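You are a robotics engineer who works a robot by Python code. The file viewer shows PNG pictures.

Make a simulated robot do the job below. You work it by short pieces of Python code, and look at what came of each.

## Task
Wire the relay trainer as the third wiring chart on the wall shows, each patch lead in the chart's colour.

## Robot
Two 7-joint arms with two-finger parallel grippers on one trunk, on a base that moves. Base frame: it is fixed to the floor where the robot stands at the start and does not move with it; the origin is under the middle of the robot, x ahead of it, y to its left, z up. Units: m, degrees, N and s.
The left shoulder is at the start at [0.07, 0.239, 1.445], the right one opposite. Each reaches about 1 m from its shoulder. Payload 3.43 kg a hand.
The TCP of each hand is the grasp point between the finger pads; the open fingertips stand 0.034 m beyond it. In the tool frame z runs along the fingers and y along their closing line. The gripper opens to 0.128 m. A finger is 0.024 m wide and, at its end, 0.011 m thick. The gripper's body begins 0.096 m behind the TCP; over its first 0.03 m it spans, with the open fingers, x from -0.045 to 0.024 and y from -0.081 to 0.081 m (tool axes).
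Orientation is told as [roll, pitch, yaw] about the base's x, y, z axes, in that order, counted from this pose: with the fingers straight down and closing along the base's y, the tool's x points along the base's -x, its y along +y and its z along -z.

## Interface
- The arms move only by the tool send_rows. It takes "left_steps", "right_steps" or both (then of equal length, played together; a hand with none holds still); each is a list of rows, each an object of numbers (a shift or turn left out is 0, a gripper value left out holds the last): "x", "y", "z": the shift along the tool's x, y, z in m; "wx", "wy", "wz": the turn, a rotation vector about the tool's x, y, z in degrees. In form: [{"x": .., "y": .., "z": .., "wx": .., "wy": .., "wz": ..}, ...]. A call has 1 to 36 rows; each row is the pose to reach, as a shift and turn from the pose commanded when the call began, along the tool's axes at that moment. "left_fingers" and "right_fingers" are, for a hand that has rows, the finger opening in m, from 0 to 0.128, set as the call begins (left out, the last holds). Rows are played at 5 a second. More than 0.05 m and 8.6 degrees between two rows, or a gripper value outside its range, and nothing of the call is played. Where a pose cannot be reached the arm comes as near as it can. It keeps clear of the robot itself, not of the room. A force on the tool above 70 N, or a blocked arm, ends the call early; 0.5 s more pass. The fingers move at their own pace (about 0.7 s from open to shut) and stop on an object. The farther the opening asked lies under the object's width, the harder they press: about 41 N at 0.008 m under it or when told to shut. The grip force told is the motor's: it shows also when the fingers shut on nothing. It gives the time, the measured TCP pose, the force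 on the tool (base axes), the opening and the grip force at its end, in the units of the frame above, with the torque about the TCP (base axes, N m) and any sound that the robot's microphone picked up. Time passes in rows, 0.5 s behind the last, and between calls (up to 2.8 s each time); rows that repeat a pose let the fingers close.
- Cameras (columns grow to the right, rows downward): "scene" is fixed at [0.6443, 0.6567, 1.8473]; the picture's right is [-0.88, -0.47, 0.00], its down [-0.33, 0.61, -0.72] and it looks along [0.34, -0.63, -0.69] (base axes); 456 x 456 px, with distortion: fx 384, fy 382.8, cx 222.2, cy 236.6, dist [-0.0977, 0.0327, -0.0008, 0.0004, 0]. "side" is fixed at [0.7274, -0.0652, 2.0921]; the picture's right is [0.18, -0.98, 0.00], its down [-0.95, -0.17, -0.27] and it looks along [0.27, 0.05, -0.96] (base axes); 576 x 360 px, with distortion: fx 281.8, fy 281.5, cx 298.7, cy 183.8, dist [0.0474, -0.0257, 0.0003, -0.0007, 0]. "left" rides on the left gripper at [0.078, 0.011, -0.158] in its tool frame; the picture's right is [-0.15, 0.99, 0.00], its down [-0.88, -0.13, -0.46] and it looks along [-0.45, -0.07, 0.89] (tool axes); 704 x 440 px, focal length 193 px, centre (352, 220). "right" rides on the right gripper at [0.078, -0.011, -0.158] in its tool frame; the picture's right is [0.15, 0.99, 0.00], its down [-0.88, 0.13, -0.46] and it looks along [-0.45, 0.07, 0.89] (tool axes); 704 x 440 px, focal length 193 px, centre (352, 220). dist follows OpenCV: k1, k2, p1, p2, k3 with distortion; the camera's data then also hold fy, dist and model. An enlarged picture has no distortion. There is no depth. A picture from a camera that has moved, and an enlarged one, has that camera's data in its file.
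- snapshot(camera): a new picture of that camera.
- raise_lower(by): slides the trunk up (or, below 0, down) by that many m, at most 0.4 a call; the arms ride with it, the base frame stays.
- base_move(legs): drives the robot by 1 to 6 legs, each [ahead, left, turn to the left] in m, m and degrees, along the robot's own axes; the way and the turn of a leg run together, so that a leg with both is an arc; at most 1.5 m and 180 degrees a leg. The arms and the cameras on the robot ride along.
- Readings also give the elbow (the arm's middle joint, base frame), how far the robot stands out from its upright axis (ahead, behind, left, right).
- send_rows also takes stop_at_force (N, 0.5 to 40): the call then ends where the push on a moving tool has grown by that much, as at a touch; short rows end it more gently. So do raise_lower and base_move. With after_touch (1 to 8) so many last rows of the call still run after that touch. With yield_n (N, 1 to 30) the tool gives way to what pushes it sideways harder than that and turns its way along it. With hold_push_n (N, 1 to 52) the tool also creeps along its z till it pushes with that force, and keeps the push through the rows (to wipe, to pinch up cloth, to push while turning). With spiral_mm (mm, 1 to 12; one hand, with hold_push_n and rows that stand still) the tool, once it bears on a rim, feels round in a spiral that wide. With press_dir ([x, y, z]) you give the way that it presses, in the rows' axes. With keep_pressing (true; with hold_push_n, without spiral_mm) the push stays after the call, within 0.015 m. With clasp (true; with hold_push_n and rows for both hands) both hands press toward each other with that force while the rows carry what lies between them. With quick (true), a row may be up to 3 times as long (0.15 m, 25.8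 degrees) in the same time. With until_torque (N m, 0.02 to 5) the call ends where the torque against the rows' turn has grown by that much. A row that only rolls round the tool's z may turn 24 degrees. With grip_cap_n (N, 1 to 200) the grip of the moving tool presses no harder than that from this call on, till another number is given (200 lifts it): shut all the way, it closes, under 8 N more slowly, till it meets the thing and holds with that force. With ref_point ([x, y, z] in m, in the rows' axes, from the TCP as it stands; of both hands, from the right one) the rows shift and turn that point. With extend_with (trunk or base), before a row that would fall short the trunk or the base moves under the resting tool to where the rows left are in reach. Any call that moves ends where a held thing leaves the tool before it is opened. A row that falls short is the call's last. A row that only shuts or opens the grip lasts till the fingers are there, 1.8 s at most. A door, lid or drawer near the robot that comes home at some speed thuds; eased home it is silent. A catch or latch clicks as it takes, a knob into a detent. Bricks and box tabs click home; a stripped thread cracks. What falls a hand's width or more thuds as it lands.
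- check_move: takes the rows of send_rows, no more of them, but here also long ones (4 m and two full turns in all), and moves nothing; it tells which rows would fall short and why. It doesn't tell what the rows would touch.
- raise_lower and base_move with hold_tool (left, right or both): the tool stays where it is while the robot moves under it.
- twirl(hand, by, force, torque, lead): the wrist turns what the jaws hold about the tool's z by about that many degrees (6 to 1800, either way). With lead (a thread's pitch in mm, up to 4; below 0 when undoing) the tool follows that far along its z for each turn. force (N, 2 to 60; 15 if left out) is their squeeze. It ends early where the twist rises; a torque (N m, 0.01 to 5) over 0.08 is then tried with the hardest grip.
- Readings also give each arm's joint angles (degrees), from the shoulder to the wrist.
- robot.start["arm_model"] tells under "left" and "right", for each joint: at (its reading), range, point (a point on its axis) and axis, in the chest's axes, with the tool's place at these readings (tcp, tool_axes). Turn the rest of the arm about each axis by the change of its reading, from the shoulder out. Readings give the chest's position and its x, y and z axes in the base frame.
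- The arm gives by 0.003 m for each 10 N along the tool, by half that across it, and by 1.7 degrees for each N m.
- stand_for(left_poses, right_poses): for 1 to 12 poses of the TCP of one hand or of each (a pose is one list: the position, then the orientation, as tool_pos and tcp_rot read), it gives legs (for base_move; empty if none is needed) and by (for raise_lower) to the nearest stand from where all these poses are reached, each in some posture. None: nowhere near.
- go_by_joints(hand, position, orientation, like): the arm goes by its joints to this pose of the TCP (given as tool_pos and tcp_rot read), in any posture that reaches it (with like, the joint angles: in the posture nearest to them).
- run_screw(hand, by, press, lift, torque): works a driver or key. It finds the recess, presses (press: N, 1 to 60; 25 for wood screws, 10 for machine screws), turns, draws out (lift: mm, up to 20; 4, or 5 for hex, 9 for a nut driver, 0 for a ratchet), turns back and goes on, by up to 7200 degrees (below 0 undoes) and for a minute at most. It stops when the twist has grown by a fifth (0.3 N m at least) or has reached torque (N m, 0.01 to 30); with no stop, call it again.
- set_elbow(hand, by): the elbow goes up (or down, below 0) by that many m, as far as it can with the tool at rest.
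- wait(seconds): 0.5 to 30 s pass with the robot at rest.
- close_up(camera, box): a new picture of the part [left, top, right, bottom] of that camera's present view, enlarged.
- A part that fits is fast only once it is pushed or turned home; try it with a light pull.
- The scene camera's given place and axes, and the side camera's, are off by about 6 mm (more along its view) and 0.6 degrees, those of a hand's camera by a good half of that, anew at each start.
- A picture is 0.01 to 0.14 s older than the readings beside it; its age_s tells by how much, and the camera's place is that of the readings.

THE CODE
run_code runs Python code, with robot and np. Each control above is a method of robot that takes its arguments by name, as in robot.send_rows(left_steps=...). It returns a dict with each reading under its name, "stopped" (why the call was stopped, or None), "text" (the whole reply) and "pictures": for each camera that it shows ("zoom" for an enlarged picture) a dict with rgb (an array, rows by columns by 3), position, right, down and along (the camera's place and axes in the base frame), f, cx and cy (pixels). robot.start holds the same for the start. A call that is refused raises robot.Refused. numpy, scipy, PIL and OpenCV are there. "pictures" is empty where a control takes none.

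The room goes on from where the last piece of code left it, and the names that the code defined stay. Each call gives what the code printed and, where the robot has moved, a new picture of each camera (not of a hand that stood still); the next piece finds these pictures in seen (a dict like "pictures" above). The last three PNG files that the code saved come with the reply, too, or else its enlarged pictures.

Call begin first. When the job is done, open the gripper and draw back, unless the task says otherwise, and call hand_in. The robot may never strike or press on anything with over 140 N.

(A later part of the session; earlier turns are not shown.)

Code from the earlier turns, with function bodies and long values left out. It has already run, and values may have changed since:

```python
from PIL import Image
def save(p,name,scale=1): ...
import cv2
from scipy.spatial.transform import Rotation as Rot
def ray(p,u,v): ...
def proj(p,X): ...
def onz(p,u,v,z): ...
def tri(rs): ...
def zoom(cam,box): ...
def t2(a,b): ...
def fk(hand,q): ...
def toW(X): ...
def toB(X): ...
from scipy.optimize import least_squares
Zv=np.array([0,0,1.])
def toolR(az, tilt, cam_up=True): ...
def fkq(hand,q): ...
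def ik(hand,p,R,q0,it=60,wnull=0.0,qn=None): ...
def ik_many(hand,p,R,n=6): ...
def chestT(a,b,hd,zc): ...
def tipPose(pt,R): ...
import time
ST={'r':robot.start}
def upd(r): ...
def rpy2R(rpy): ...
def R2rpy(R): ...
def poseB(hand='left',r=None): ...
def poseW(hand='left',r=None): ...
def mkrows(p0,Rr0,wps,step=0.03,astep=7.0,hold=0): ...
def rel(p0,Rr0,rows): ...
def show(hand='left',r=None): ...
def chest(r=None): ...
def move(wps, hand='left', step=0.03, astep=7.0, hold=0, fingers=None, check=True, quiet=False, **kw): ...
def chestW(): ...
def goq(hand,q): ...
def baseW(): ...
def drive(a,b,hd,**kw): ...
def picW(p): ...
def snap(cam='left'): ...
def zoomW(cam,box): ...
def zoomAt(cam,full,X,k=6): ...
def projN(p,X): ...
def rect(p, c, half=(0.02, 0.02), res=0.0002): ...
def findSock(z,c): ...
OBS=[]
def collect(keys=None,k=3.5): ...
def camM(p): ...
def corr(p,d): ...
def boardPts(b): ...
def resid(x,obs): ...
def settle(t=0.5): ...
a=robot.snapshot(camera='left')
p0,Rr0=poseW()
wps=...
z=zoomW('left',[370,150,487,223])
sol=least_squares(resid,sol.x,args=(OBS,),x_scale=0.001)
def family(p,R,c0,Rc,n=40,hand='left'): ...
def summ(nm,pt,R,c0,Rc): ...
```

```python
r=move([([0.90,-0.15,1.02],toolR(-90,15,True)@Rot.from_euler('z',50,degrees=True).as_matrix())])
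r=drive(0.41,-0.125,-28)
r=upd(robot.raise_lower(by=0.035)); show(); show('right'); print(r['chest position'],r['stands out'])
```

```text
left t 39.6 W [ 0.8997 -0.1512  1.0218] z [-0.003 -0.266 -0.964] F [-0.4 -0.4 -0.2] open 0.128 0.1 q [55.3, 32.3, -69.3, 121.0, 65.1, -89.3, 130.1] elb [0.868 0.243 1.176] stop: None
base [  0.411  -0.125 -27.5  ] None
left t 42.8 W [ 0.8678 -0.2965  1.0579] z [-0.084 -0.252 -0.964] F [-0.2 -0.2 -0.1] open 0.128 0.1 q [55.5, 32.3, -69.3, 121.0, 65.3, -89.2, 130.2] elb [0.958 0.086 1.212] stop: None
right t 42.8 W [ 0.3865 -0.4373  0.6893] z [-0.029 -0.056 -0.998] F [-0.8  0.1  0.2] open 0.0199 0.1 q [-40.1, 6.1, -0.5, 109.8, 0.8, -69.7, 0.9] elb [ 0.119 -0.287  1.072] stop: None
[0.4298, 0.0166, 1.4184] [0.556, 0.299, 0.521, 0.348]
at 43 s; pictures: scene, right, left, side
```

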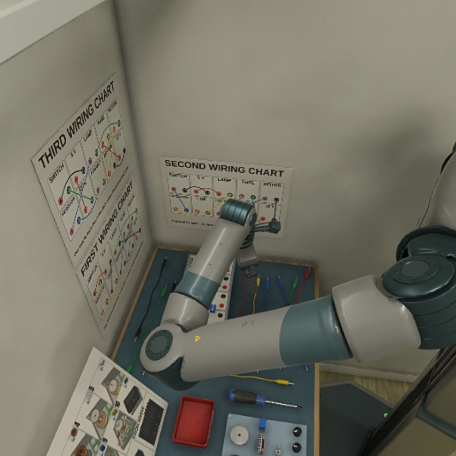

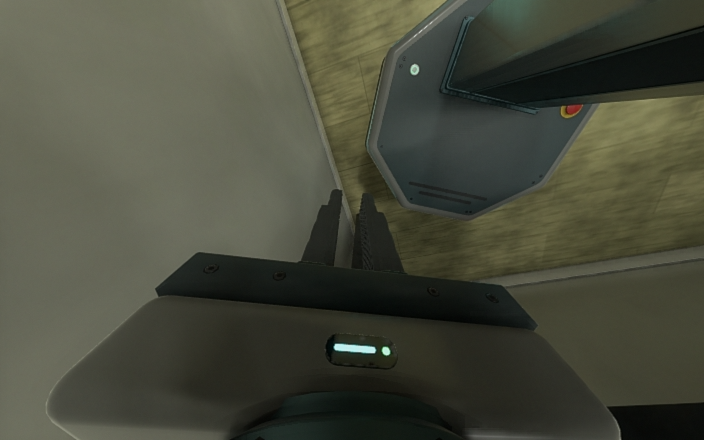

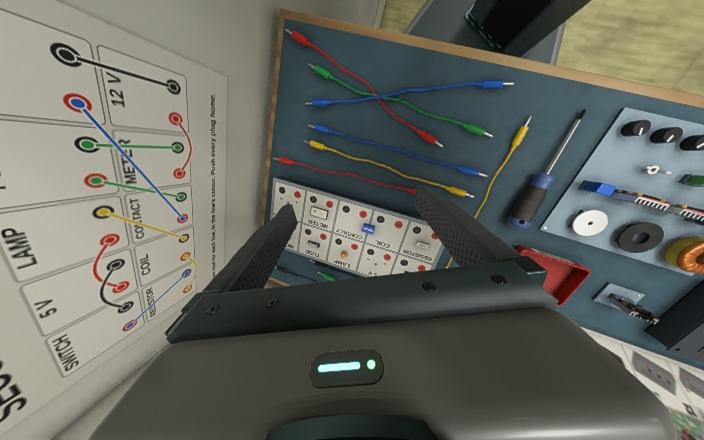

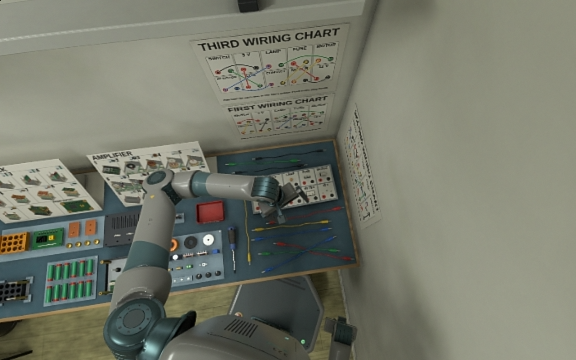

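```python
import os
def blank():
    Image.new('RGB',(8,8)).save('x.png')
OBS0=list(OBS); OBS.clear()
views=[([0.93,-0.33,0.96],toolR(-100,20,True)),([0.95,-0.27,0.93],toolR(-120,35,True)),([0.96,-0.30,0.96],toolR(-160,10,True)),([1.0,-0.30,0.95],toolR(180,20,True)),([0.98,-0.33,0.95],toolR(130,20,True)),([0.97,-0.33,0.94],toolR(-50,20,False)),([0.97,-0.36,0.91],toolR(-25,42,False)),([0.95,-0.25,0.91],toolR(-20,42,False)),([0.98,-0.3,0.93],toolR(0,25,False))]
for P,R in views:
    move([(P,R)],hold=1); settle(); collect()
blank()
```

```text
left t 45.1 W [ 0.9306 -0.3302  0.9587] z [-0.062 -0.336 -0.94 ] F [-0.8 -1.  -0.9] open 0.128 0.1 q [41.5, 27.9, -59.3, 103.6, 54.1, -81.5, 167.5] elb [0.905 0.083 1.14 ] stop: None
15 sockets
left t 46.9 W [ 0.95   -0.2669  0.9309] z [-0.284 -0.5   -0.818] F [1.1 0.2 0.2] open 0.128 0.1 q [35.7, 37.7, -54.4, 96.7, 76.5, -67.4, 128.1] elb [0.89  0.165 1.145] stop: None
15 sockets
left t 49.3 W [ 0.9591 -0.3033  0.9605] z [-0.163 -0.051 -0.985] F [ 0.5  0.2 -0.2] open 0.128 0.0 q [53.8, 26.2, -69.9, 91.8, 67.4, -90.3, 106.7] elb [0.946 0.049 1.194] stop: None
15 sockets
left t 51.2 W [ 0.9998 -0.2998  0.9515] z [-0.342 -0.005 -0.94 ] F [ 0.1 -1.1  0.5] open 0.128 0.0 q [56.9, 23.0, -69.2, 73.2, 78.5, -92.6, 73.2] elb [0.957 0.014 1.209] stop: None
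16 sockets
left t 54.1 W [ 0.9781 -0.3305  0.9478] z [-0.218  0.268 -0.938] F [0.2 0.6 0. ] open 0.128 0.1 q [62.8, 12.3, -80.6, 66.1, 74.5, -99.6, 31.0] elb [ 0.949 -0.069  1.232] stop: None
17 sockets
left t 56.5 W [ 0.971  -0.3297  0.9396] z [ 0.219 -0.262 -0.94 ] F [-0.1 -0.8  0.5] open 0.128 0.1 q [53.6, 29.4, -81.3, 103.3, 41.3, -74.8, 52.6] elb [0.946 0.068 1.196] stop: None
16 sockets
left t 58.5 W [ 0.9685 -0.359   0.9109] z [ 0.607 -0.281 -0.743] F [-0.7 -0.2 -0.1] open 0.128 0.1 q [41.9, 21.5, -81.3, 101.4, 2.7, -82.2, 83.8] elb [0.886 0.035 1.118] stop: None
17 sockets
left t 60.5 W [ 0.9503 -0.2483  0.9078] z [ 0.63  -0.233 -0.741] F [-0.7 -0.1  0.4] open 0.128 0.1 q [36.2, 33.1, -81.9, 115.1, -2.1, -86.7, 89.1] elb [0.878 0.134 1.121] stop: None
18 sockets
left t 62.5 W [ 0.9818 -0.3023  0.9327] z [ 0.423  0.    -0.906] F [-0.4  0.4 -0.6] open 0.128 0.0 q [42.0, 21.4, -68.2, 101.5, 21.5, -99.6, 92.5] elb [0.896 0.036 1.122] stop: None
20 sockets
at 63 s; pictures: scene, left, side, x.png
```

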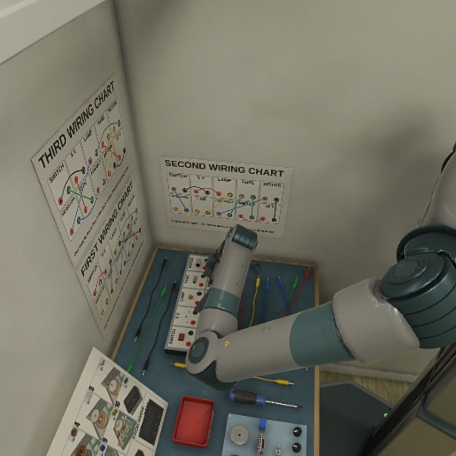

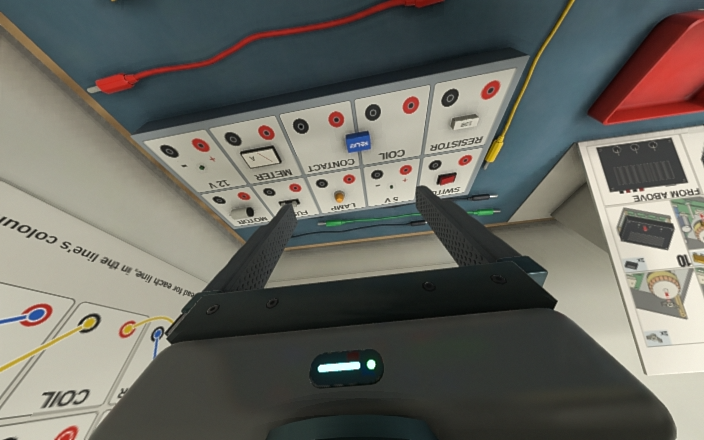

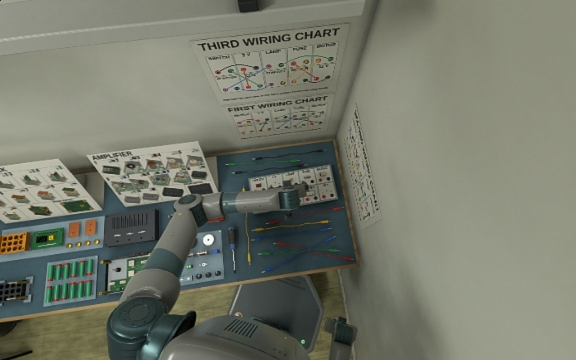

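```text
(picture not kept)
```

```python
def pnp(f,got,P):
    s2=least_squares(lambda d:np.concatenate([projN(corr(f,d),P[s])-uv for s,uv in got.items()]),np.zeros(6),x_scale=0.001)
    return corr(f,s2.x),np.std(s2.fun)
# aspect of the socket grid
for ratio in (37.6,37.7,37.8,37.9,38.0,38.1):
    P=boardPts([0.977,-0.327,0.836,0.03,ratio/1000,0.08]); print(ratio,np.round([pnp(f,g,P)[1] for f,g,_ in OBS],3))
Mn=np.array([[-0.1457,0.9893,0],[-0.8808,-0.1297,-0.4553],[-0.4504,-0.0663,0.8903]]).T; U,_,Vt=np.linalg.svd(Mn); Mn=U@Vt
tn=np.array([0.078,0.011,-0.158])
def camFromTool(f,p,R,d=None):
    q=dict(f); q['position']=p+R@tn; q['right'],q['down'],q['along']=(R@Mn).T
    return q if d is None else corr(q,d)
for mode in ('pic','tool'):
  for obs in (OBS,):
    ob=[(f if mode=='pic' else camFromTool(f,*poseW('left',rr)),g,rr) for f,g,rr in obs]
    s=least_squares(resid,sol.x,args=(ob,),x_scale=0.001); print(mode,s.x*1000,np.std(s.fun))
    P=boardPts(s.x[6:12])
    for f,g,rr in ob:
        q0=corr(f,s.x[:6]); q,e=pnp(q0,g,P)
        M0,M1=camM(q0),camM(q); tip=Mn.T@(np.array([0,0,0.03])-tn)
        print('   cam',(q['position']-q0['position'])*1000,'tip',((q['position']+M1@tip)-(q0['position']+M0@tip))*1000,np.degrees(Rot.from_matrix(M1@M0.T).as_rotvec()).round(2))
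```

```text
37.6 [0.121 0.144 0.137 0.151 0.17  0.171 0.138 0.104 0.149]
37.7 [0.087 0.104 0.099 0.107 0.123 0.123 0.099 0.075 0.108]
37.8 [0.053 0.064 0.062 0.064 0.077 0.075 0.061 0.047 0.067]
37.9 [0.019 0.027 0.026 0.022 0.031 0.028 0.025 0.021 0.026]
38.0 [0.019 0.022 0.021 0.027 0.019 0.025 0.024 0.019 0.02 ]
38.1 [0.052 0.058 0.056 0.069 0.064 0.071 0.059 0.044 0.059]
pic [  -2.1226   -1.6861    1.7036    2.1566   -3.8148    5.8389  977.7896 -327.4881  834.5967   18.5642   37.8594   80.0525] 0.44221013076493143
   cam [-1.1978 -0.7654 -0.4987] tip [-0.4938 -0.1992 -0.4335] [ 0.16 -0.2   0.02]
   cam [ 0.0127 -2.2557  0.3865] tip [-0.09   -1.0058  0.1152] [ 0.35 -0.01 -0.19]
   cam [-1.7298 -0.4699  0.6283] tip [-0.8573 -0.2028  0.8366] [ 0.08 -0.25  0.  ]
   cam [-0.8743 -0.0383  0.2217] tip [-0.275   0.0269  0.2438] [ 0.02 -0.17  0.03]
   cam [-0.4932  0.8996 -0.5637] tip [ 0.1593  0.227  -0.5309] [-0.19 -0.19 -0.05]
   cam [-0.8387  0.6745 -1.0905] tip [-0.7411  0.2766 -0.7395] [-0.12 -0.09 -0.07]
   cam [-0.5869  1.254   0.4349] tip [-0.3687  0.631   1.467 ] [-0.3  -0.2  -0.06]
   cam [ 0.1117  1.2316 -1.8662] tip [ 0.1643  0.5273 -1.1554] [-0.29 -0.11 -0.09]
   cam [-0.1369 -0.0848 -1.3819] tip [ 0.558  -0.5876 -0.5794] [-0.11 -0.3  -0.09]
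tool [  -2.7447   -3.7518    1.607    -4.2694    1.9789    1.4008  976.8852 -326.9013  833.799    26.7525   38.0499   80.1747] 0.5186527638422097
   cam [-0.0998  2.2164  0.2667] tip [0.2274 1.315  0.2538] [-0.25 -0.09 -0.04]
   cam [-0.7728 -0.0336  0.3485] tip [-0.7746 -0.7191  0.4986] [-0.2   0.    0.01]
   cam [ 0.2989  1.3474 -0.3414] tip [-0.1876  0.7333 -0.4717] [-0.19  0.14  0.05]
   cam [ 1.5619  1.7984 -0.0291] tip [ 0.8574  1.1955 -0.0256] [-0.17  0.2   0.05]
   cam [ 2.1863 -1.0039 -0.4052] tip [ 1.1725 -0.7874 -0.4077] [0.06 0.29 0.12]
   cam [0.639  0.337  1.1742] tip [-0.2543  0.6153  0.4853] [ 0.14  0.3  -0.05]
   cam [ 0.658  -0.2466  0.3562] tip [ 0.2084 -0.4023 -0.3274] [ 0.02  0.23 -0.06]
   cam [-0.5814 -0.2181  0.8651] tip [-0.9357 -0.4381  0.3587] [-0.03  0.19 -0.06]
   cam [1.3806 1.2532 0.656 ] tip [0.7829 0.8846 0.0276] [-0.1   0.25 -0.05]
at 63 s; pictures: none, as the robot has not moved
```

```python
def grip(w,n=4,**kw):
    r=upd(robot.send_rows(left_steps=[{}]*n,left_fingers=w,**kw)); return r
move([([0.98,-0.3,0.97],toolR(0,65,False))],hold=1)
ims=[];FZ=[]
def crop(im,u,v,h,k):
    return Image.fromarray(im).crop((u-h,v-h,u+h,v+h)).resize((2*h*k,2*h*k),Image.BICUBIC)
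for w,boxes in ((0.128,[[240,175,357,248],[360,160,477,233]]),(0.06,[[294,170,411,243]]),(0.02,[[294,170,411,243]])):
    grip(w); 
    for bx in boxes:
        z=zoomW('left',bx); FZ.append((ST['r']['left_opening'],z)); ims.append(z['rgb'].astype(np.uint8)); print(ST['r']['left_opening'],z['f'],z['cx'],z['cy'])
def gam(im,g=0.6): return (255*(im/255.)**g).astype(np.uint8)
Image.fromarray(gam(np.vstack([np.hstack(ims[:2]),np.hstack(ims[2:])]))).save('a.png')
```

```text
left t 65.5 W [ 0.9806 -0.3003  0.9666] z [ 0.904 -0.004 -0.427] F [-1.1 -0.2 -0.5] open 0.128 0.1 q [42.2, 18.5, -89.1, 103.3, -19.1, -109.6, 103.8] elb [0.879 0.018 1.113] stop: None
0.128 1163.0 673.9 271.1
0.128 1163.0 -48.1 361.4
0.0597 1163.0 349.0 301.2
0.0201 1163.0 349.0 301.2
at 69 s; pictures: scene, left, side, a.png
```

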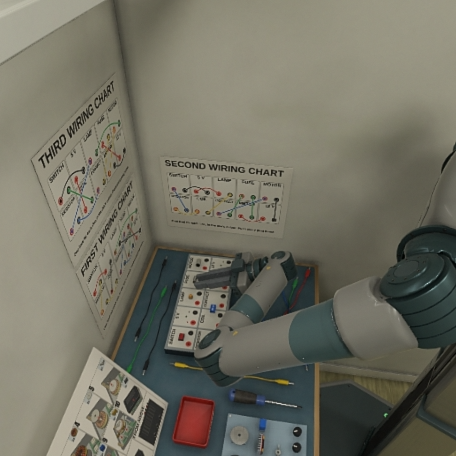

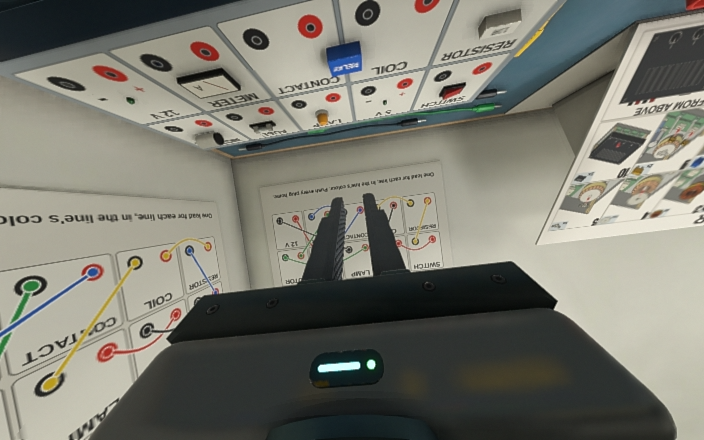

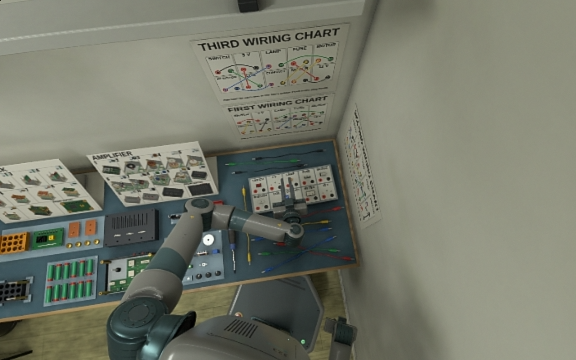

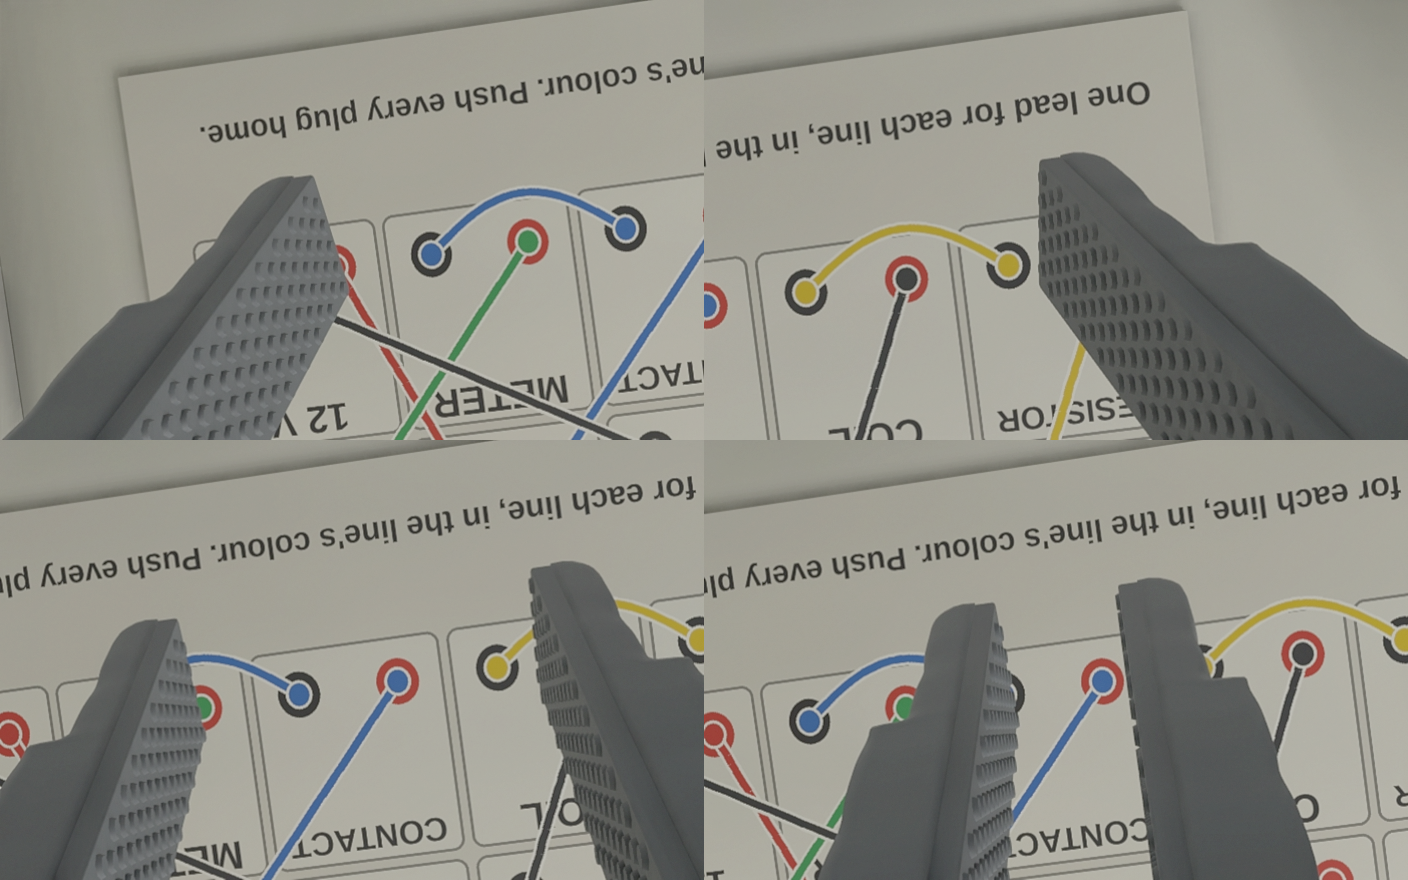

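```python
FP=[(0,-1,1,313,176),(0,-1,-1,349,289),(1,1,1,337,160),(1,1,-1,336,287),(2,-1,1,177,179),(2,1,1,533,128),(3,-1,1,290,163),(3,1,1,416,144)]
def fres(d,nub,hw=0.012):
    e=[]
    for i,sy,sx,u,v in FP:
        w,z=FZ[i]; q=camFromTool(z,np.zeros(3),np.eye(3),d)
        e+=list(projN(q,[sx*hw,sy*(w/2+nub),0.034])-[u,v])
    return np.array(e)
print('nominal',fres(np.zeros(6),0.0007).round(1))
obT=[(camFromTool(f,*poseW('left',rr)),g,rr) for f,g,rr in OBS]
def full(x):
    return np.r_[resid(x[:12],obT)*0.4,resid(x[:12],OBS)*0.4,fres(x[:6],x[12],x[13])/2,(x[10]-0.038)*1e4,(x[11]-0.0801)*1e4]
s=least_squares(full,np.r_[sol.x,0.0007,0.012],x_scale=0.001); print(s.x*1000); print(fres(s.x[:6],s.x[12],s.x[13]).round(1))
DM=s.x[:6].copy(); BP=s.x[6:12].copy(); SK=boardPts(BP)
print(camFromTool({},np.zeros(3),np.eye(3),DM))
for k in ('T0','T9','B0','B9'): print(k,SK[k])
```

```text
nominal [ -8.2 -14.9  -7.   -8.9 -14.9 -12.5 -13.6 -10.1  -8.  -14.4 -15.1 -12.4  -9.5 -14.1 -12.7 -12.3]
[  -1.3995   -1.8125    1.1783    1.5663   -2.6398    1.0292  977.3783 -326.8511  834.5629   23.6078   38.012    80.1045    0.979    11.6275]
[ 0.  -0.8  0.1  1.5  0.4  0.2  1.3 -1.1  0.9 -0.5 -1.2  0.6 -0.1 -0.3  0.5  0.8]
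{'position': array([ 0.0793,  0.0098, -0.1561]), 'right': array([-0.1478,  0.989 ,  0.0019]), 'down': array([-0.8814, -0.1308, -0.4539]), 'along': array([-0.4487, -0.0687,  0.891 ])}
T0 [ 1.0134 -0.1549  0.8346]
T9 [ 1.0215 -0.4969  0.8346]
B0 [ 0.9333 -0.1568  0.8346]
B9 [ 0.9414 -0.4988  0.8346]
at 69 s; pictures: none, as the robot has not moved
```

```python
ZB=0.7996; RP=0.0053
CORN=np.array([-0.012,0,0.034])
def U(az): return np.array([np.cos(np.radians(az)),np.sin(np.radians(az)),0])
def pickPose(sh,az,h,tilt=45,back=0.023):
    R=toolR(az,tilt,True); c=np.array([sh[0],sh[1],ZB+h])-U(az)*back
    return c-R@CORN,R
def look(X=None,k=6,box=None):
    # enlarged hand picture with the calibrated camera pose (from the tool reading)
    p,R=poseW(); f=camFromTool({'f':193.3,'cx':352.,'cy':220.},p,R,DM)
    z=zoomW('left',box) if box is not None else zoomAt('left',f,X,k)
    return camFromTool(z,p,R,DM)
sh=np.array([0.881,-0.528,ZB+RP]); az=-84
move([([0.93,-0.35,0.97],toolR(-40,15,False)),([0.90,-0.40,0.96],toolR(-120,15,True)),pickPose(sh,az,0.10)],fingers=0.026)
move([pickPose(sh,az,0.045)],hold=1,step=0.02); settle()
z=look(sh); Image.fromarray(gam(z['rgb'],0.7)).resize((1056,660),Image.BICUBIC).save('a.png'); print(proj(z,sh)*1.5)
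```

```text
left t 76.8 W [ 0.8747 -0.4888  0.9351] z [ 0.071 -0.701 -0.71 ] F [ 0.2  0.5 -0.1] open 0.0261 0.1 q [15.0, -3.3, -29.4, 95.9, 23.7, -69.6, 154.9] elb [ 0.683 -0.046  1.014] stop: None
left t 78.6 W [ 0.8778 -0.4913  0.8788] z [ 0.073 -0.706 -0.705] F [0.5 0.2 0.1] open 0.0261 0.0 q [13.6, -3.2, -28.8, 87.7, 25.4, -60.9, 149.8] elb [ 0.679 -0.041  1.012] stop: None
[527.8782 329.9693]
at 79 s; pictures: scene, left, side, a.png
```

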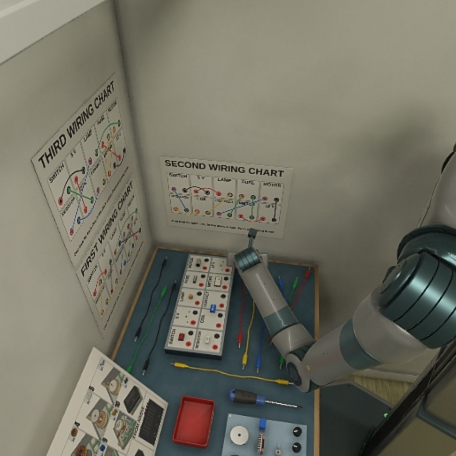

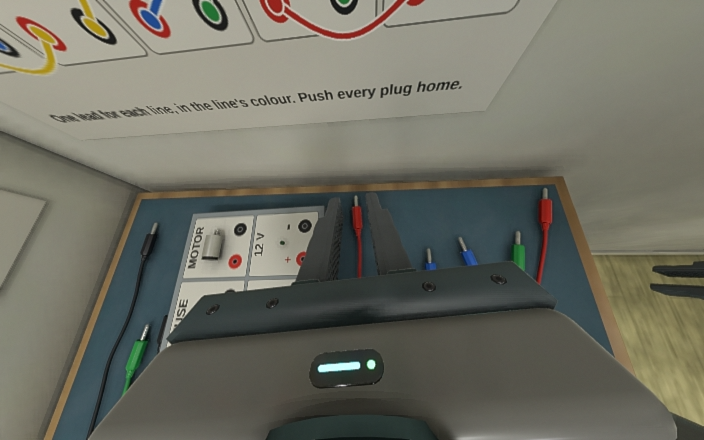

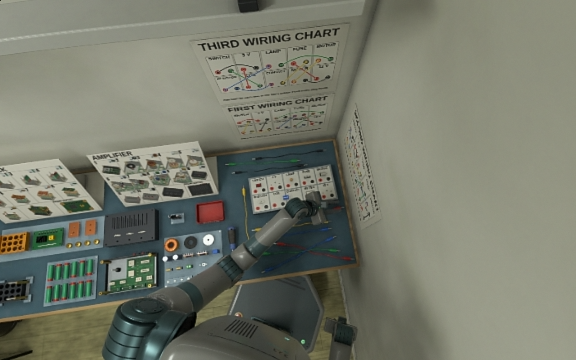

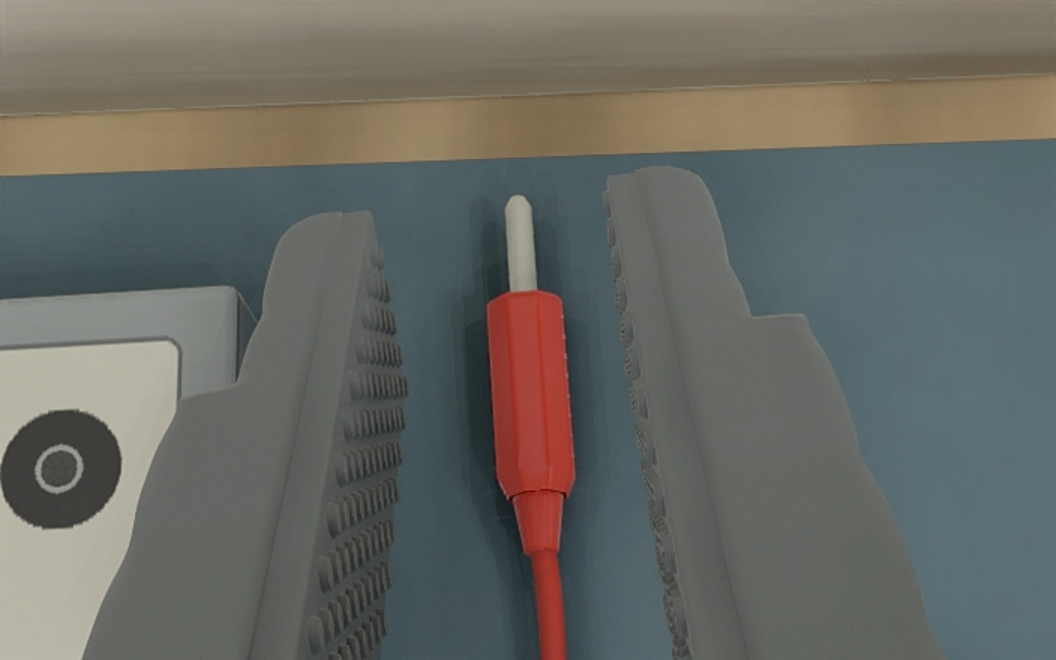

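```python
from scipy.optimize import minimize
PROF={'body':[(0,4.6),(-1,5.55),(-27.5,5.55),(-30,4.2)],'rel':[(-30,3.4),(-38,2.3)],'pin':[(0,2.0),(14.3,2.0),(15.7,1.4),(16.3,0.4)]}
ang=np.linspace(0,2*np.pi,24,endpoint=False)
def hulls(p,sh,u):
    u=u/np.linalg.norm(u); e1=np.cross(u,[0.3,0.5,0.81]); e1/=np.linalg.norm(e1); e2=np.cross(u,e1)
    C=np.outer(np.cos(ang),e1)+np.outer(np.sin(ang),e2); out={}
    for k,pr in PROF.items():
        X=np.vstack([sh+u*s_/1000+C*r_/1000 for s_,r_ in pr])
        out[k]=cv2.convexHull(projN(p,X).astype(np.float32),clockwise=False)[:,0].astype(float)
    return out
def inside(H,P,m=0.0):
    E=np.roll(H,-1,0)-H; N=np.stack([E[:,1],-E[:,0]],1); N/=np.linalg.norm(N,axis=1,keepdims=True)+1e-9
    return ((P[:,None,:]-H[None])*N[None]).sum(-1).max(1)<m
def bsamples(H,n):
    E=np.roll(H,-1,0)-H; L=np.linalg.norm(E,axis=1); cs=np.r_[0,np.cumsum(L)]
    t=(np.arange(n)+.5)/n*cs[-1]; i=np.searchsorted(cs,t)-1
    P=H[i]+E[i]*((t-cs[i])/L[i])[:,None]; N=np.stack([E[i,1],-E[i,0]],1)/L[i][:,None]
    return P,N
def prep(p,sig):
    im=np.log(p['rgb'].astype(np.float32)+12)
    return cv2.GaussianBlur(im,(0,0),sig)
def samp(im,P):
    return cv2.remap(im,(P[None,:,0]-.5).astype(np.float32),(P[None,:,1]-.5).astype(np.float32),cv2.INTER_LINEAR,borderMode=cv2.BORDER_REPLICATE)[0]
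def escore(p,im,sh,u,d=2.0,parts=('body','pin','rel'),mask=None):
    Hs=hulls(p,sh,u); sc=0
    for k,n,w in (('body',100,1),('pin',60,1),('rel',20,0.6)):
        if k not in parts: continue
        P,N=bsamples(Hs[k],n); ok=np.ones(n,bool)
        for j in Hs:
            if j!=k and not(k=='body' and j=='pin'): ok&=~inside(Hs[j],P,1.0)
        if mask is not None: ok&=samp(mask,P)>0.5
        g=np.linalg.norm(samp(im,P+N*d)-samp(im,P-N*d),axis=1)
        sc+=w*np.sqrt(np.minimum(g[ok],0.9)).sum()
    return sc
def draw(p,sh,u,im=None,k=1.5,col=(255,0,255)):
    if im is None: im=np.ascontiguousarray(cv2.resize(gam(p['rgb'],0.7),None,fx=k,fy=k,interpolation=cv2.INTER_CUBIC))
    for H in hulls(p,sh,u).values(): cv2.polylines(im,[np.round((H*k-0.5)*8).astype(np.int32)],True,col,1,cv2.LINE_AA,3)
    return im
def fitLying(p,sh,az,rng_=0.008,arng=8,z0=None):
    z0=ZB+RP if z0 is None else z0
    u=U(az); v=U(az+90); mid=np.array([sh[0],sh[1],z0])-u*0.012
    def mk(x): 
        uu=U(az+x[2]); return mid+u*x[0]/1000+v*x[1]/1000+uu*0.012,uu
    im=prep(p,2.5); best=[]
    r_=rng_*1000
    for da in np.arange(-arng,arng+.1,4):
        for l in np.arange(-r_,r_+.1,2.0):
            for t in np.arange(-r_,r_+.1,1.0):
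                best.append((escore(p,im,*mk([l,t,da]),d=4),l,t,da))
    best.sort(reverse=True); im=prep(p,1.0); res=[]
    for b_ in best[:4]:
        x0=np.array(b_[1:]); s_=minimize(lambda x:-escore(p,im,*mk(x)),x0,method='Nelder-Mead',options=dict(initial_simplex=np.vstack([x0,x0+np.diag([1,0.5,2])]),xatol=0.03,fatol=0.03)); res.append((s_.fun,s_.x))
    fun,x=min(res,key=lambda t:t[0]); sh2,uu=mk(x)
    return sh2,az+x[2],-fun
t0=time.time(); sh,az,sc=fitLying(z,sh,az); print(sh,az,sc,time.time()-t0)
Image.fromarray(draw(z,sh,U(az))).save('a.png')
```

```text
[ 0.8815 -0.5327  0.8049] -86.56816285799155 135.93527221679688 1.1521093845367432
at 79 s; pictures: a.png
```

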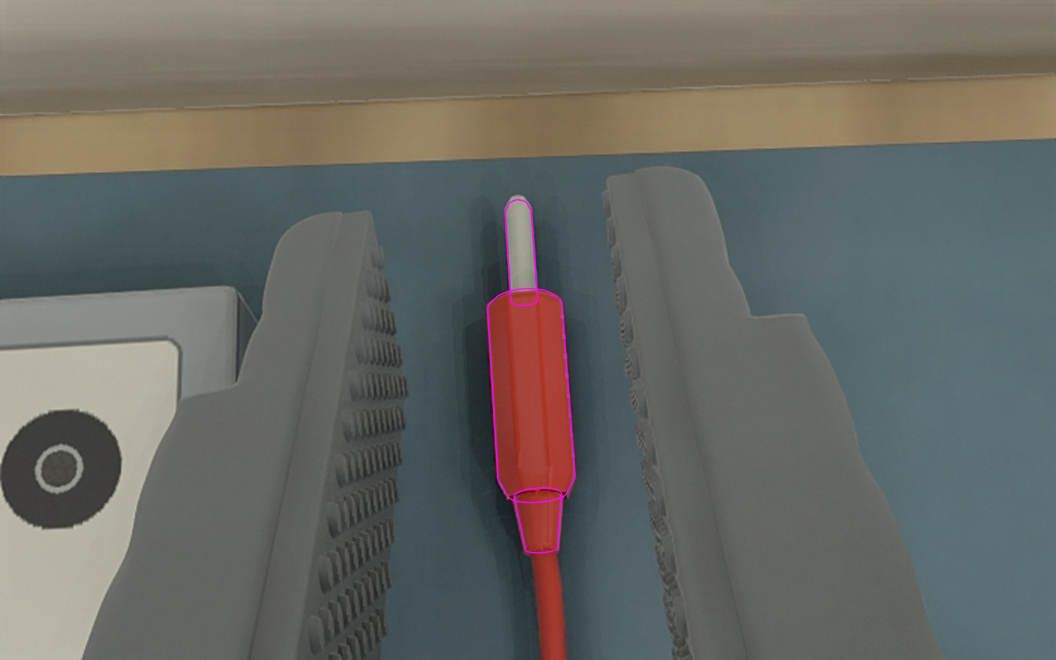

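```python
PROF={'body':[(0,4.3),(-1.2,5.55),(-27.5,5.55),(-30,4.1)],'rel':[(-30,3.4),(-38,2.3)],'pin':[(0,2.0),(14.8,2.0),(16.3,1.4),(17.0,0.4)]}
def nudge(d,n=None,step=0.004,hold=0,quiet=False,**kw):
    p,R=poseW(); d=np.array(d,float)
    n=n or int(max(1,np.ceil(np.linalg.norm(d)/step)))
    rows=[(p+d*(k+1)/n,R) for k in range(n)]+[(p+d,R)]*hold
    r=upd(robot.send_rows(left_steps=rel(p,R,rows),**kw))
    if not quiet: show()
    return r
def corner():
    p,R=poseW(); return p+R@CORN
move([pickPose(sh,az,0.012)],hold=1,step=0.012,fingers=0.02); settle()
z=look(sh); sh2,az2,sc=fitLying(z,sh,az,0.003,4); print(sh2,az2,sc); sh,az=sh2,az2
Image.fromarray(draw(z,sh,U(az))).save('a.png')
move([pickPose(sh,az,0.006)],hold=1); print('corner',corner())
r=nudge([0,0,-0.010],step=0.001,stop_at_force=3); print('corner',corner()); print(r['text'])
z=look(sh); sh2,az2,sc=fitLying(z,sh,az,0.003,4); print(sh2,az2,sc)
Image.fromarray(draw(z,sh2,U(az2))).save('b.png')
```

```text
left t 80.1 W [ 0.8786 -0.4963  0.8424] z [ 0.044 -0.706 -0.707] F [0.  0.  0.1] open 0.0199 0.1 q [15.0, -2.6, -30.4, 80.5, 29.2, -55.6, 145.2] elb [ 0.688 -0.043  1.014] stop: None
[ 0.8824 -0.5322  0.8049] -86.70539827290828 136.7417755126953
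left t 81.3 W [ 0.88   -0.4928  0.8388] z [ 0.039 -0.706 -0.707] F [-0.6 -0.8  0. ] open 0.0199 0.0 q [15.3, -2.3, -30.4, 79.7, 30.2, -55.3, 144.3] elb [ 0.69  -0.038  1.015] stop: None
corner [ 0.8809 -0.5084  0.8063]
left t 83.6 W [ 0.8807 -0.4915  0.8322] z [ 0.039 -0.706 -0.707] F [-1.  -0.7  0.7] open 0.0199 0.3 q [15.1, -2.3, -30.2, 78.8, 30.6, -54.5, 143.5] elb [ 0.692 -0.036  1.017] stop: stopped in row 9 (left hand): the force on the tool changed by as much as was asked; the commanded pose now lies on the row's line, as far along as the tool got
corner [ 0.8815 -0.507   0.7997]
time_s: 83.6
left_tool_pos: [0.9927, -0.178, 0.8322]
left_tcp_rot: [-0.1, 45.0, 112.0]
left_contact_force: [-0.7, -1.0, 0.7]
left_wrist_torque: [-0.03, 0.0, -0.02]
left_opening: 0.0199
left_finger_force: 0.3
left_joint angles: [15.1, -2.3, -30.2, 78.8, 30.6, -54.5, 143.5]
left_elbow: [0.6657, 0.191, 1.0171]
right_tool_pos: [0.5072, -0.2882, 0.6892]
right_tcp_rot: [-3.4, 0.2, -5.7]
right_contact_force: [1.1, -0.9, 0.0]
right_wrist_torque: [-0.01, 0.0, 0.01]
right_opening: 0.0199
right_finger_force: 0.1
right_joint angles: [-40.0, 6.1, -0.5, 109.7, 0.9, -69.7, 0.8]
right_elbow: [0.2086, -0.2366, 1.0735]
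left joints allow a turn about the tool's z of: [360.0, -20.0]
trunk travel left (down, up): [-0.9, 0.04]
robot x, y, heading: [0.4295, 0.0159, -8.5]
stands out: [0.624, 0.299, 0.305, 0.349]
chest position: [0.4285, 0.0141, 1.4189]
chest axes: [[0.988, -0.1542, -0.0011], [0.1542, 0.988, 0.0007], [0.001, -0.0009, 1.0]]
stops so far: 1
stopped in row 9 (left hand): the force on the tool changed by as much as was asked; the commanded pose now lies on the row's line, as far along as the tool got
[ 0.882  -0.5313  0.8049] -86.56258646212109 136.7331085205078
at 84 s; pictures: scene, left, side, a.png, b.png
```

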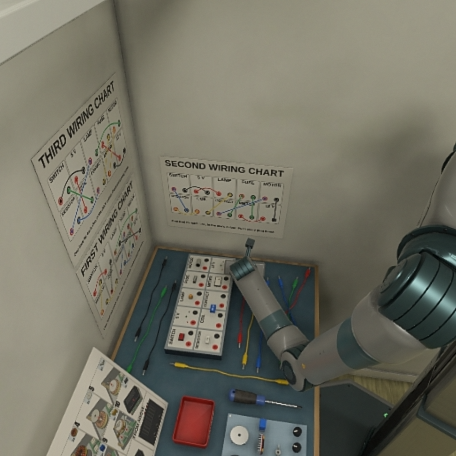

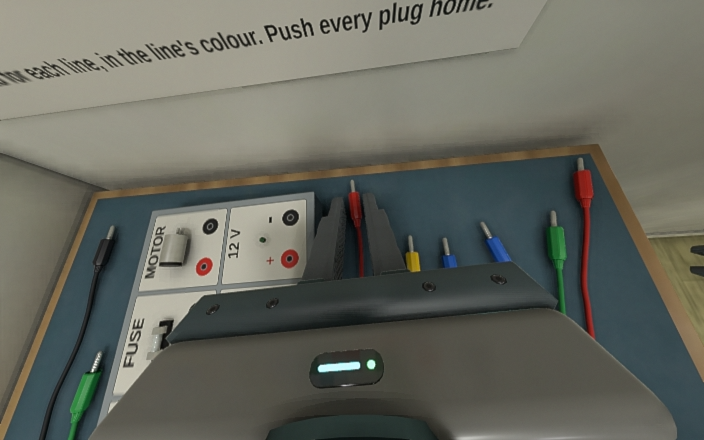

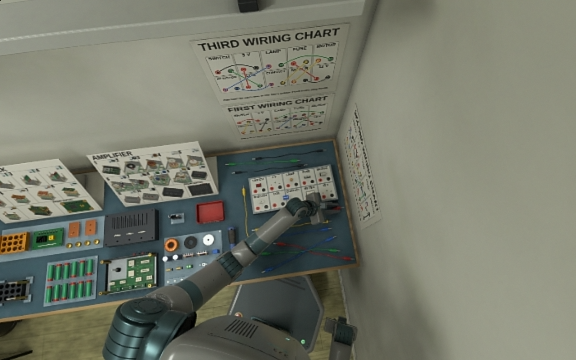

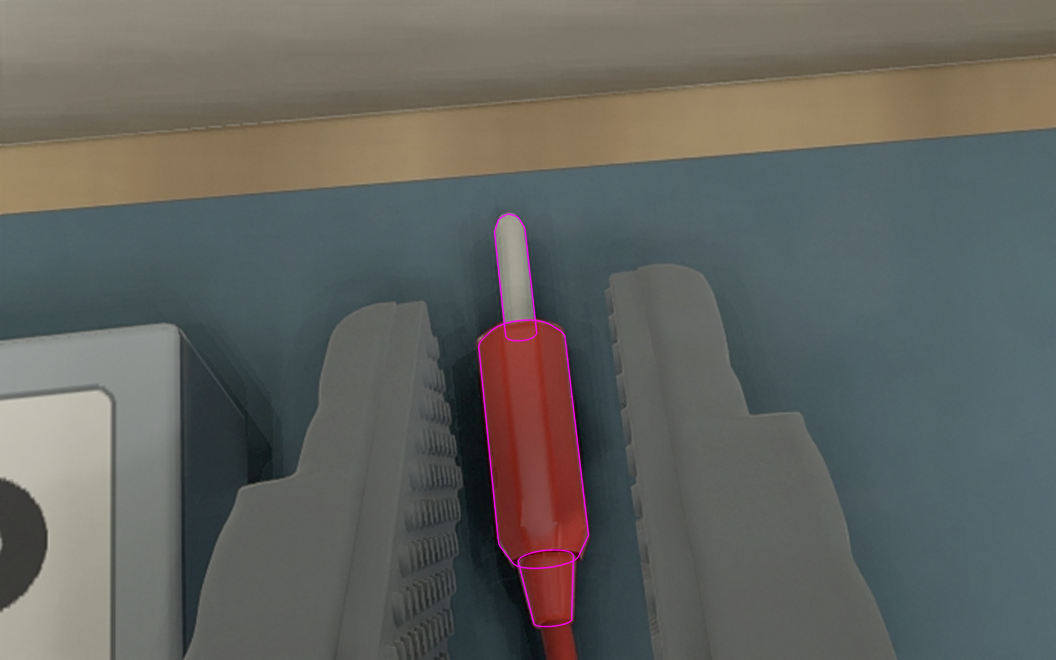

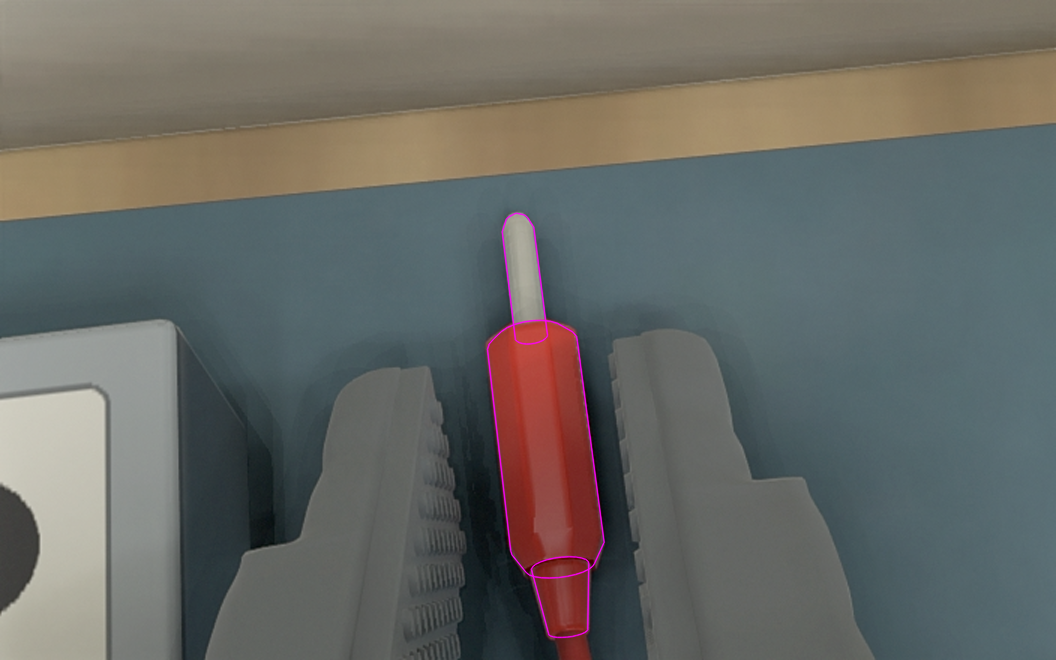

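```python
sh,az=sh2,az2
d=sh-U(az)*0.023-corner(); d[2]=0.0003
nudge(d,hold=1)
r=grip(0.0,n=5); show()
z=look(sh); sh2,az2,sc=fitLying(z,sh,az,0.003,4); print(sh2,az2,sc)
p,R=poseW(); HS=R.T@(sh2-p); HU=R.T@U(az2); print('in hand',HS,HU)
nudge([0,0.005,0.03],step=0.008,hold=1)
p,R=poseW(); z=look(p+R@HS); Image.fromarray(draw(z,p+R@HS,R@HU)).save('a.png')
```

```text
left t 84.0 W [ 0.8788 -0.4926  0.8321] z [ 0.039 -0.706 -0.707] F [ 0.2  0.5 -0.7] open 0.0199 0.1 q [15.1, -2.4, -30.3, 78.8, 30.4, -54.5, 143.6] elb [ 0.69  -0.04   1.017] stop: None
left t 85.4 W [ 0.8798 -0.4933  0.8328] z [ 0.035 -0.705 -0.708] F [0.  0.1 0.7] open 0.0095 41.4 q [15.2, -2.5, -30.3, 78.7, 30.4, -54.6, 143.6] elb [ 0.69  -0.04   1.013] stop: None
[ 0.8826 -0.5319  0.8049] -89.79185083994136 113.13745880126953
in hand [ 0.0077 -0.0009  0.0471] [0.7075 0.0475 0.7051]
left t 86.7 W [ 0.879  -0.4869  0.8619] z [ 0.035 -0.705 -0.708] F [-0.3  0.2  0.3] open 0.0095 41.2 q [14.7, -2.0, -29.5, 84.7, 29.1, -59.6, 146.0] elb [ 0.689 -0.032  1.016] stop: None
at 87 s; pictures: scene, left, side, a.png
```

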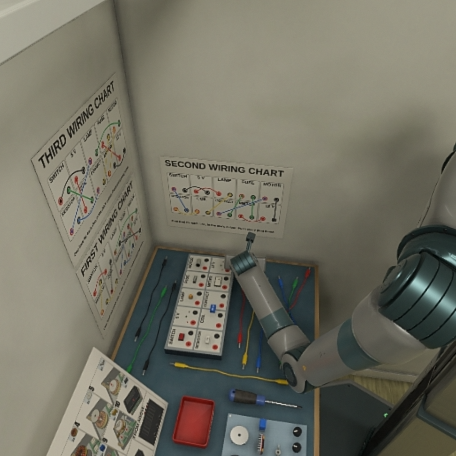

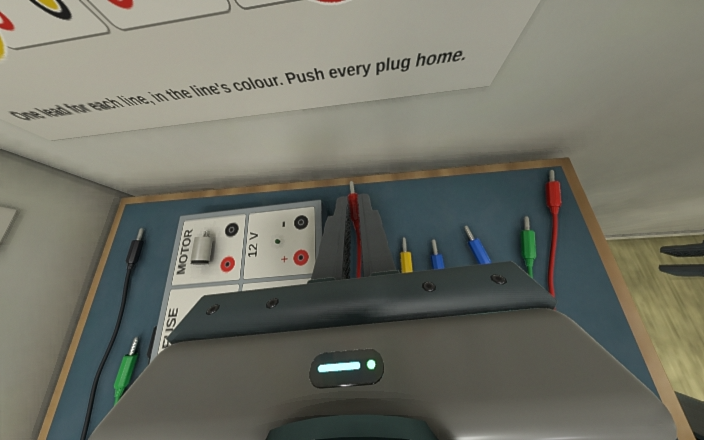

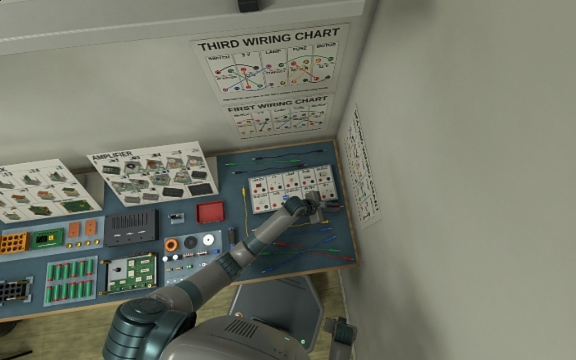

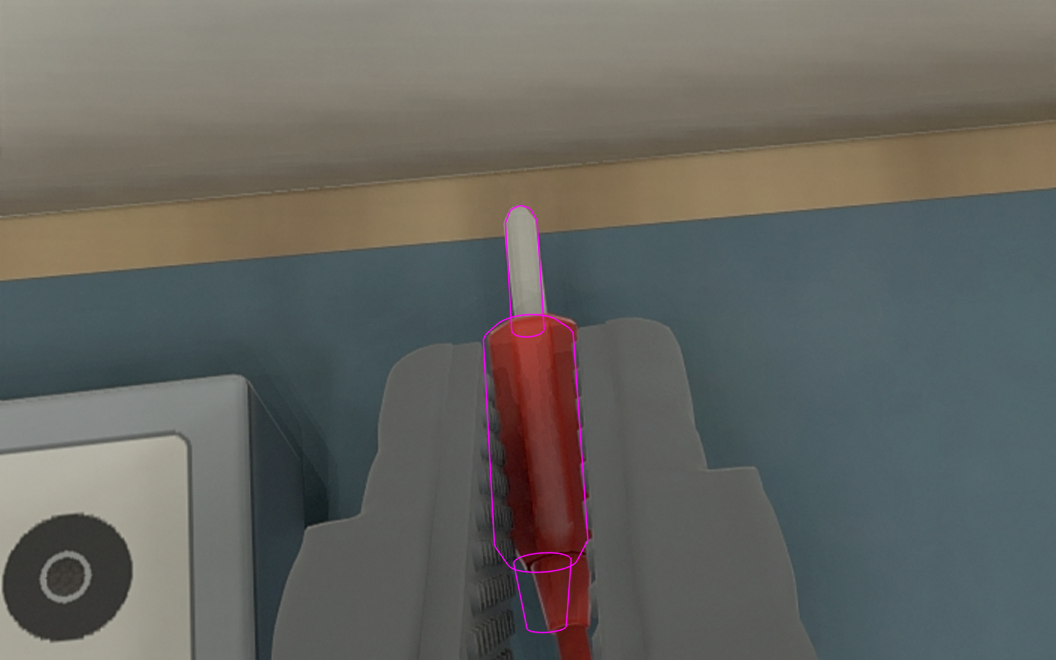

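```python
HS=np.array([0.0077,0,0.0471]); HU=np.array([0.7071,0,0.7071])
def insR(az):
    # tool attitude that stands the held plug upright, fingers pointing toward az
    phi=np.degrees(np.arctan2(HU[0],HU[2])); R=toolR(az,phi,False)
    v=R@HU; ax=np.cross(v,-Zv); return Rot.from_rotvec(ax).as_matrix()@R
def tipPoseH(X,R): return np.array(X,float)-R@(HS+HU*0.017),R
def views(name='a.png',sb=[225,140,365,280],cb=[120,225,330,435]):
    a=zoom('side',sb)['rgb']; b=zoom('scene',cb)['rgb']
    h=560; a=cv2.resize(gam(a,0.8),(int(a.shape[1]*h/a.shape[0]),h),interpolation=cv2.INTER_CUBIC); b=cv2.resize(gam(b,0.8),(h,h),interpolation=cv2.INTER_CUBIC)
    Image.fromarray(np.hstack([a,b])).save(name)
move([tipPoseH([0.88,-0.47,0.93],toolR(-95,25,True)),tipPoseH([0.90,-0.42,0.93],toolR(-150,0,True)),tipPoseH([0.94,-0.42,0.90],insR(-25))],hold=1); settle()
views()
p,R=poseW(); z=look(p+R@HS,4); Image.fromarray(draw(z,p+R@HS,R@HU)).save('b.png')
```

```text
left t 92.0 W [ 0.9151 -0.4078  0.9549] z [ 0.644 -0.298 -0.705] F [ 0.1 -0.1 -0.1] open 0.0095 41.3 q [56.7, 13.6, -99.6, 104.8, 9.4, -91.6, 101.6] elb [ 0.929 -0.047  1.181] stop: None
at 92 s; pictures: scene, left, side, a.png, b.png
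```

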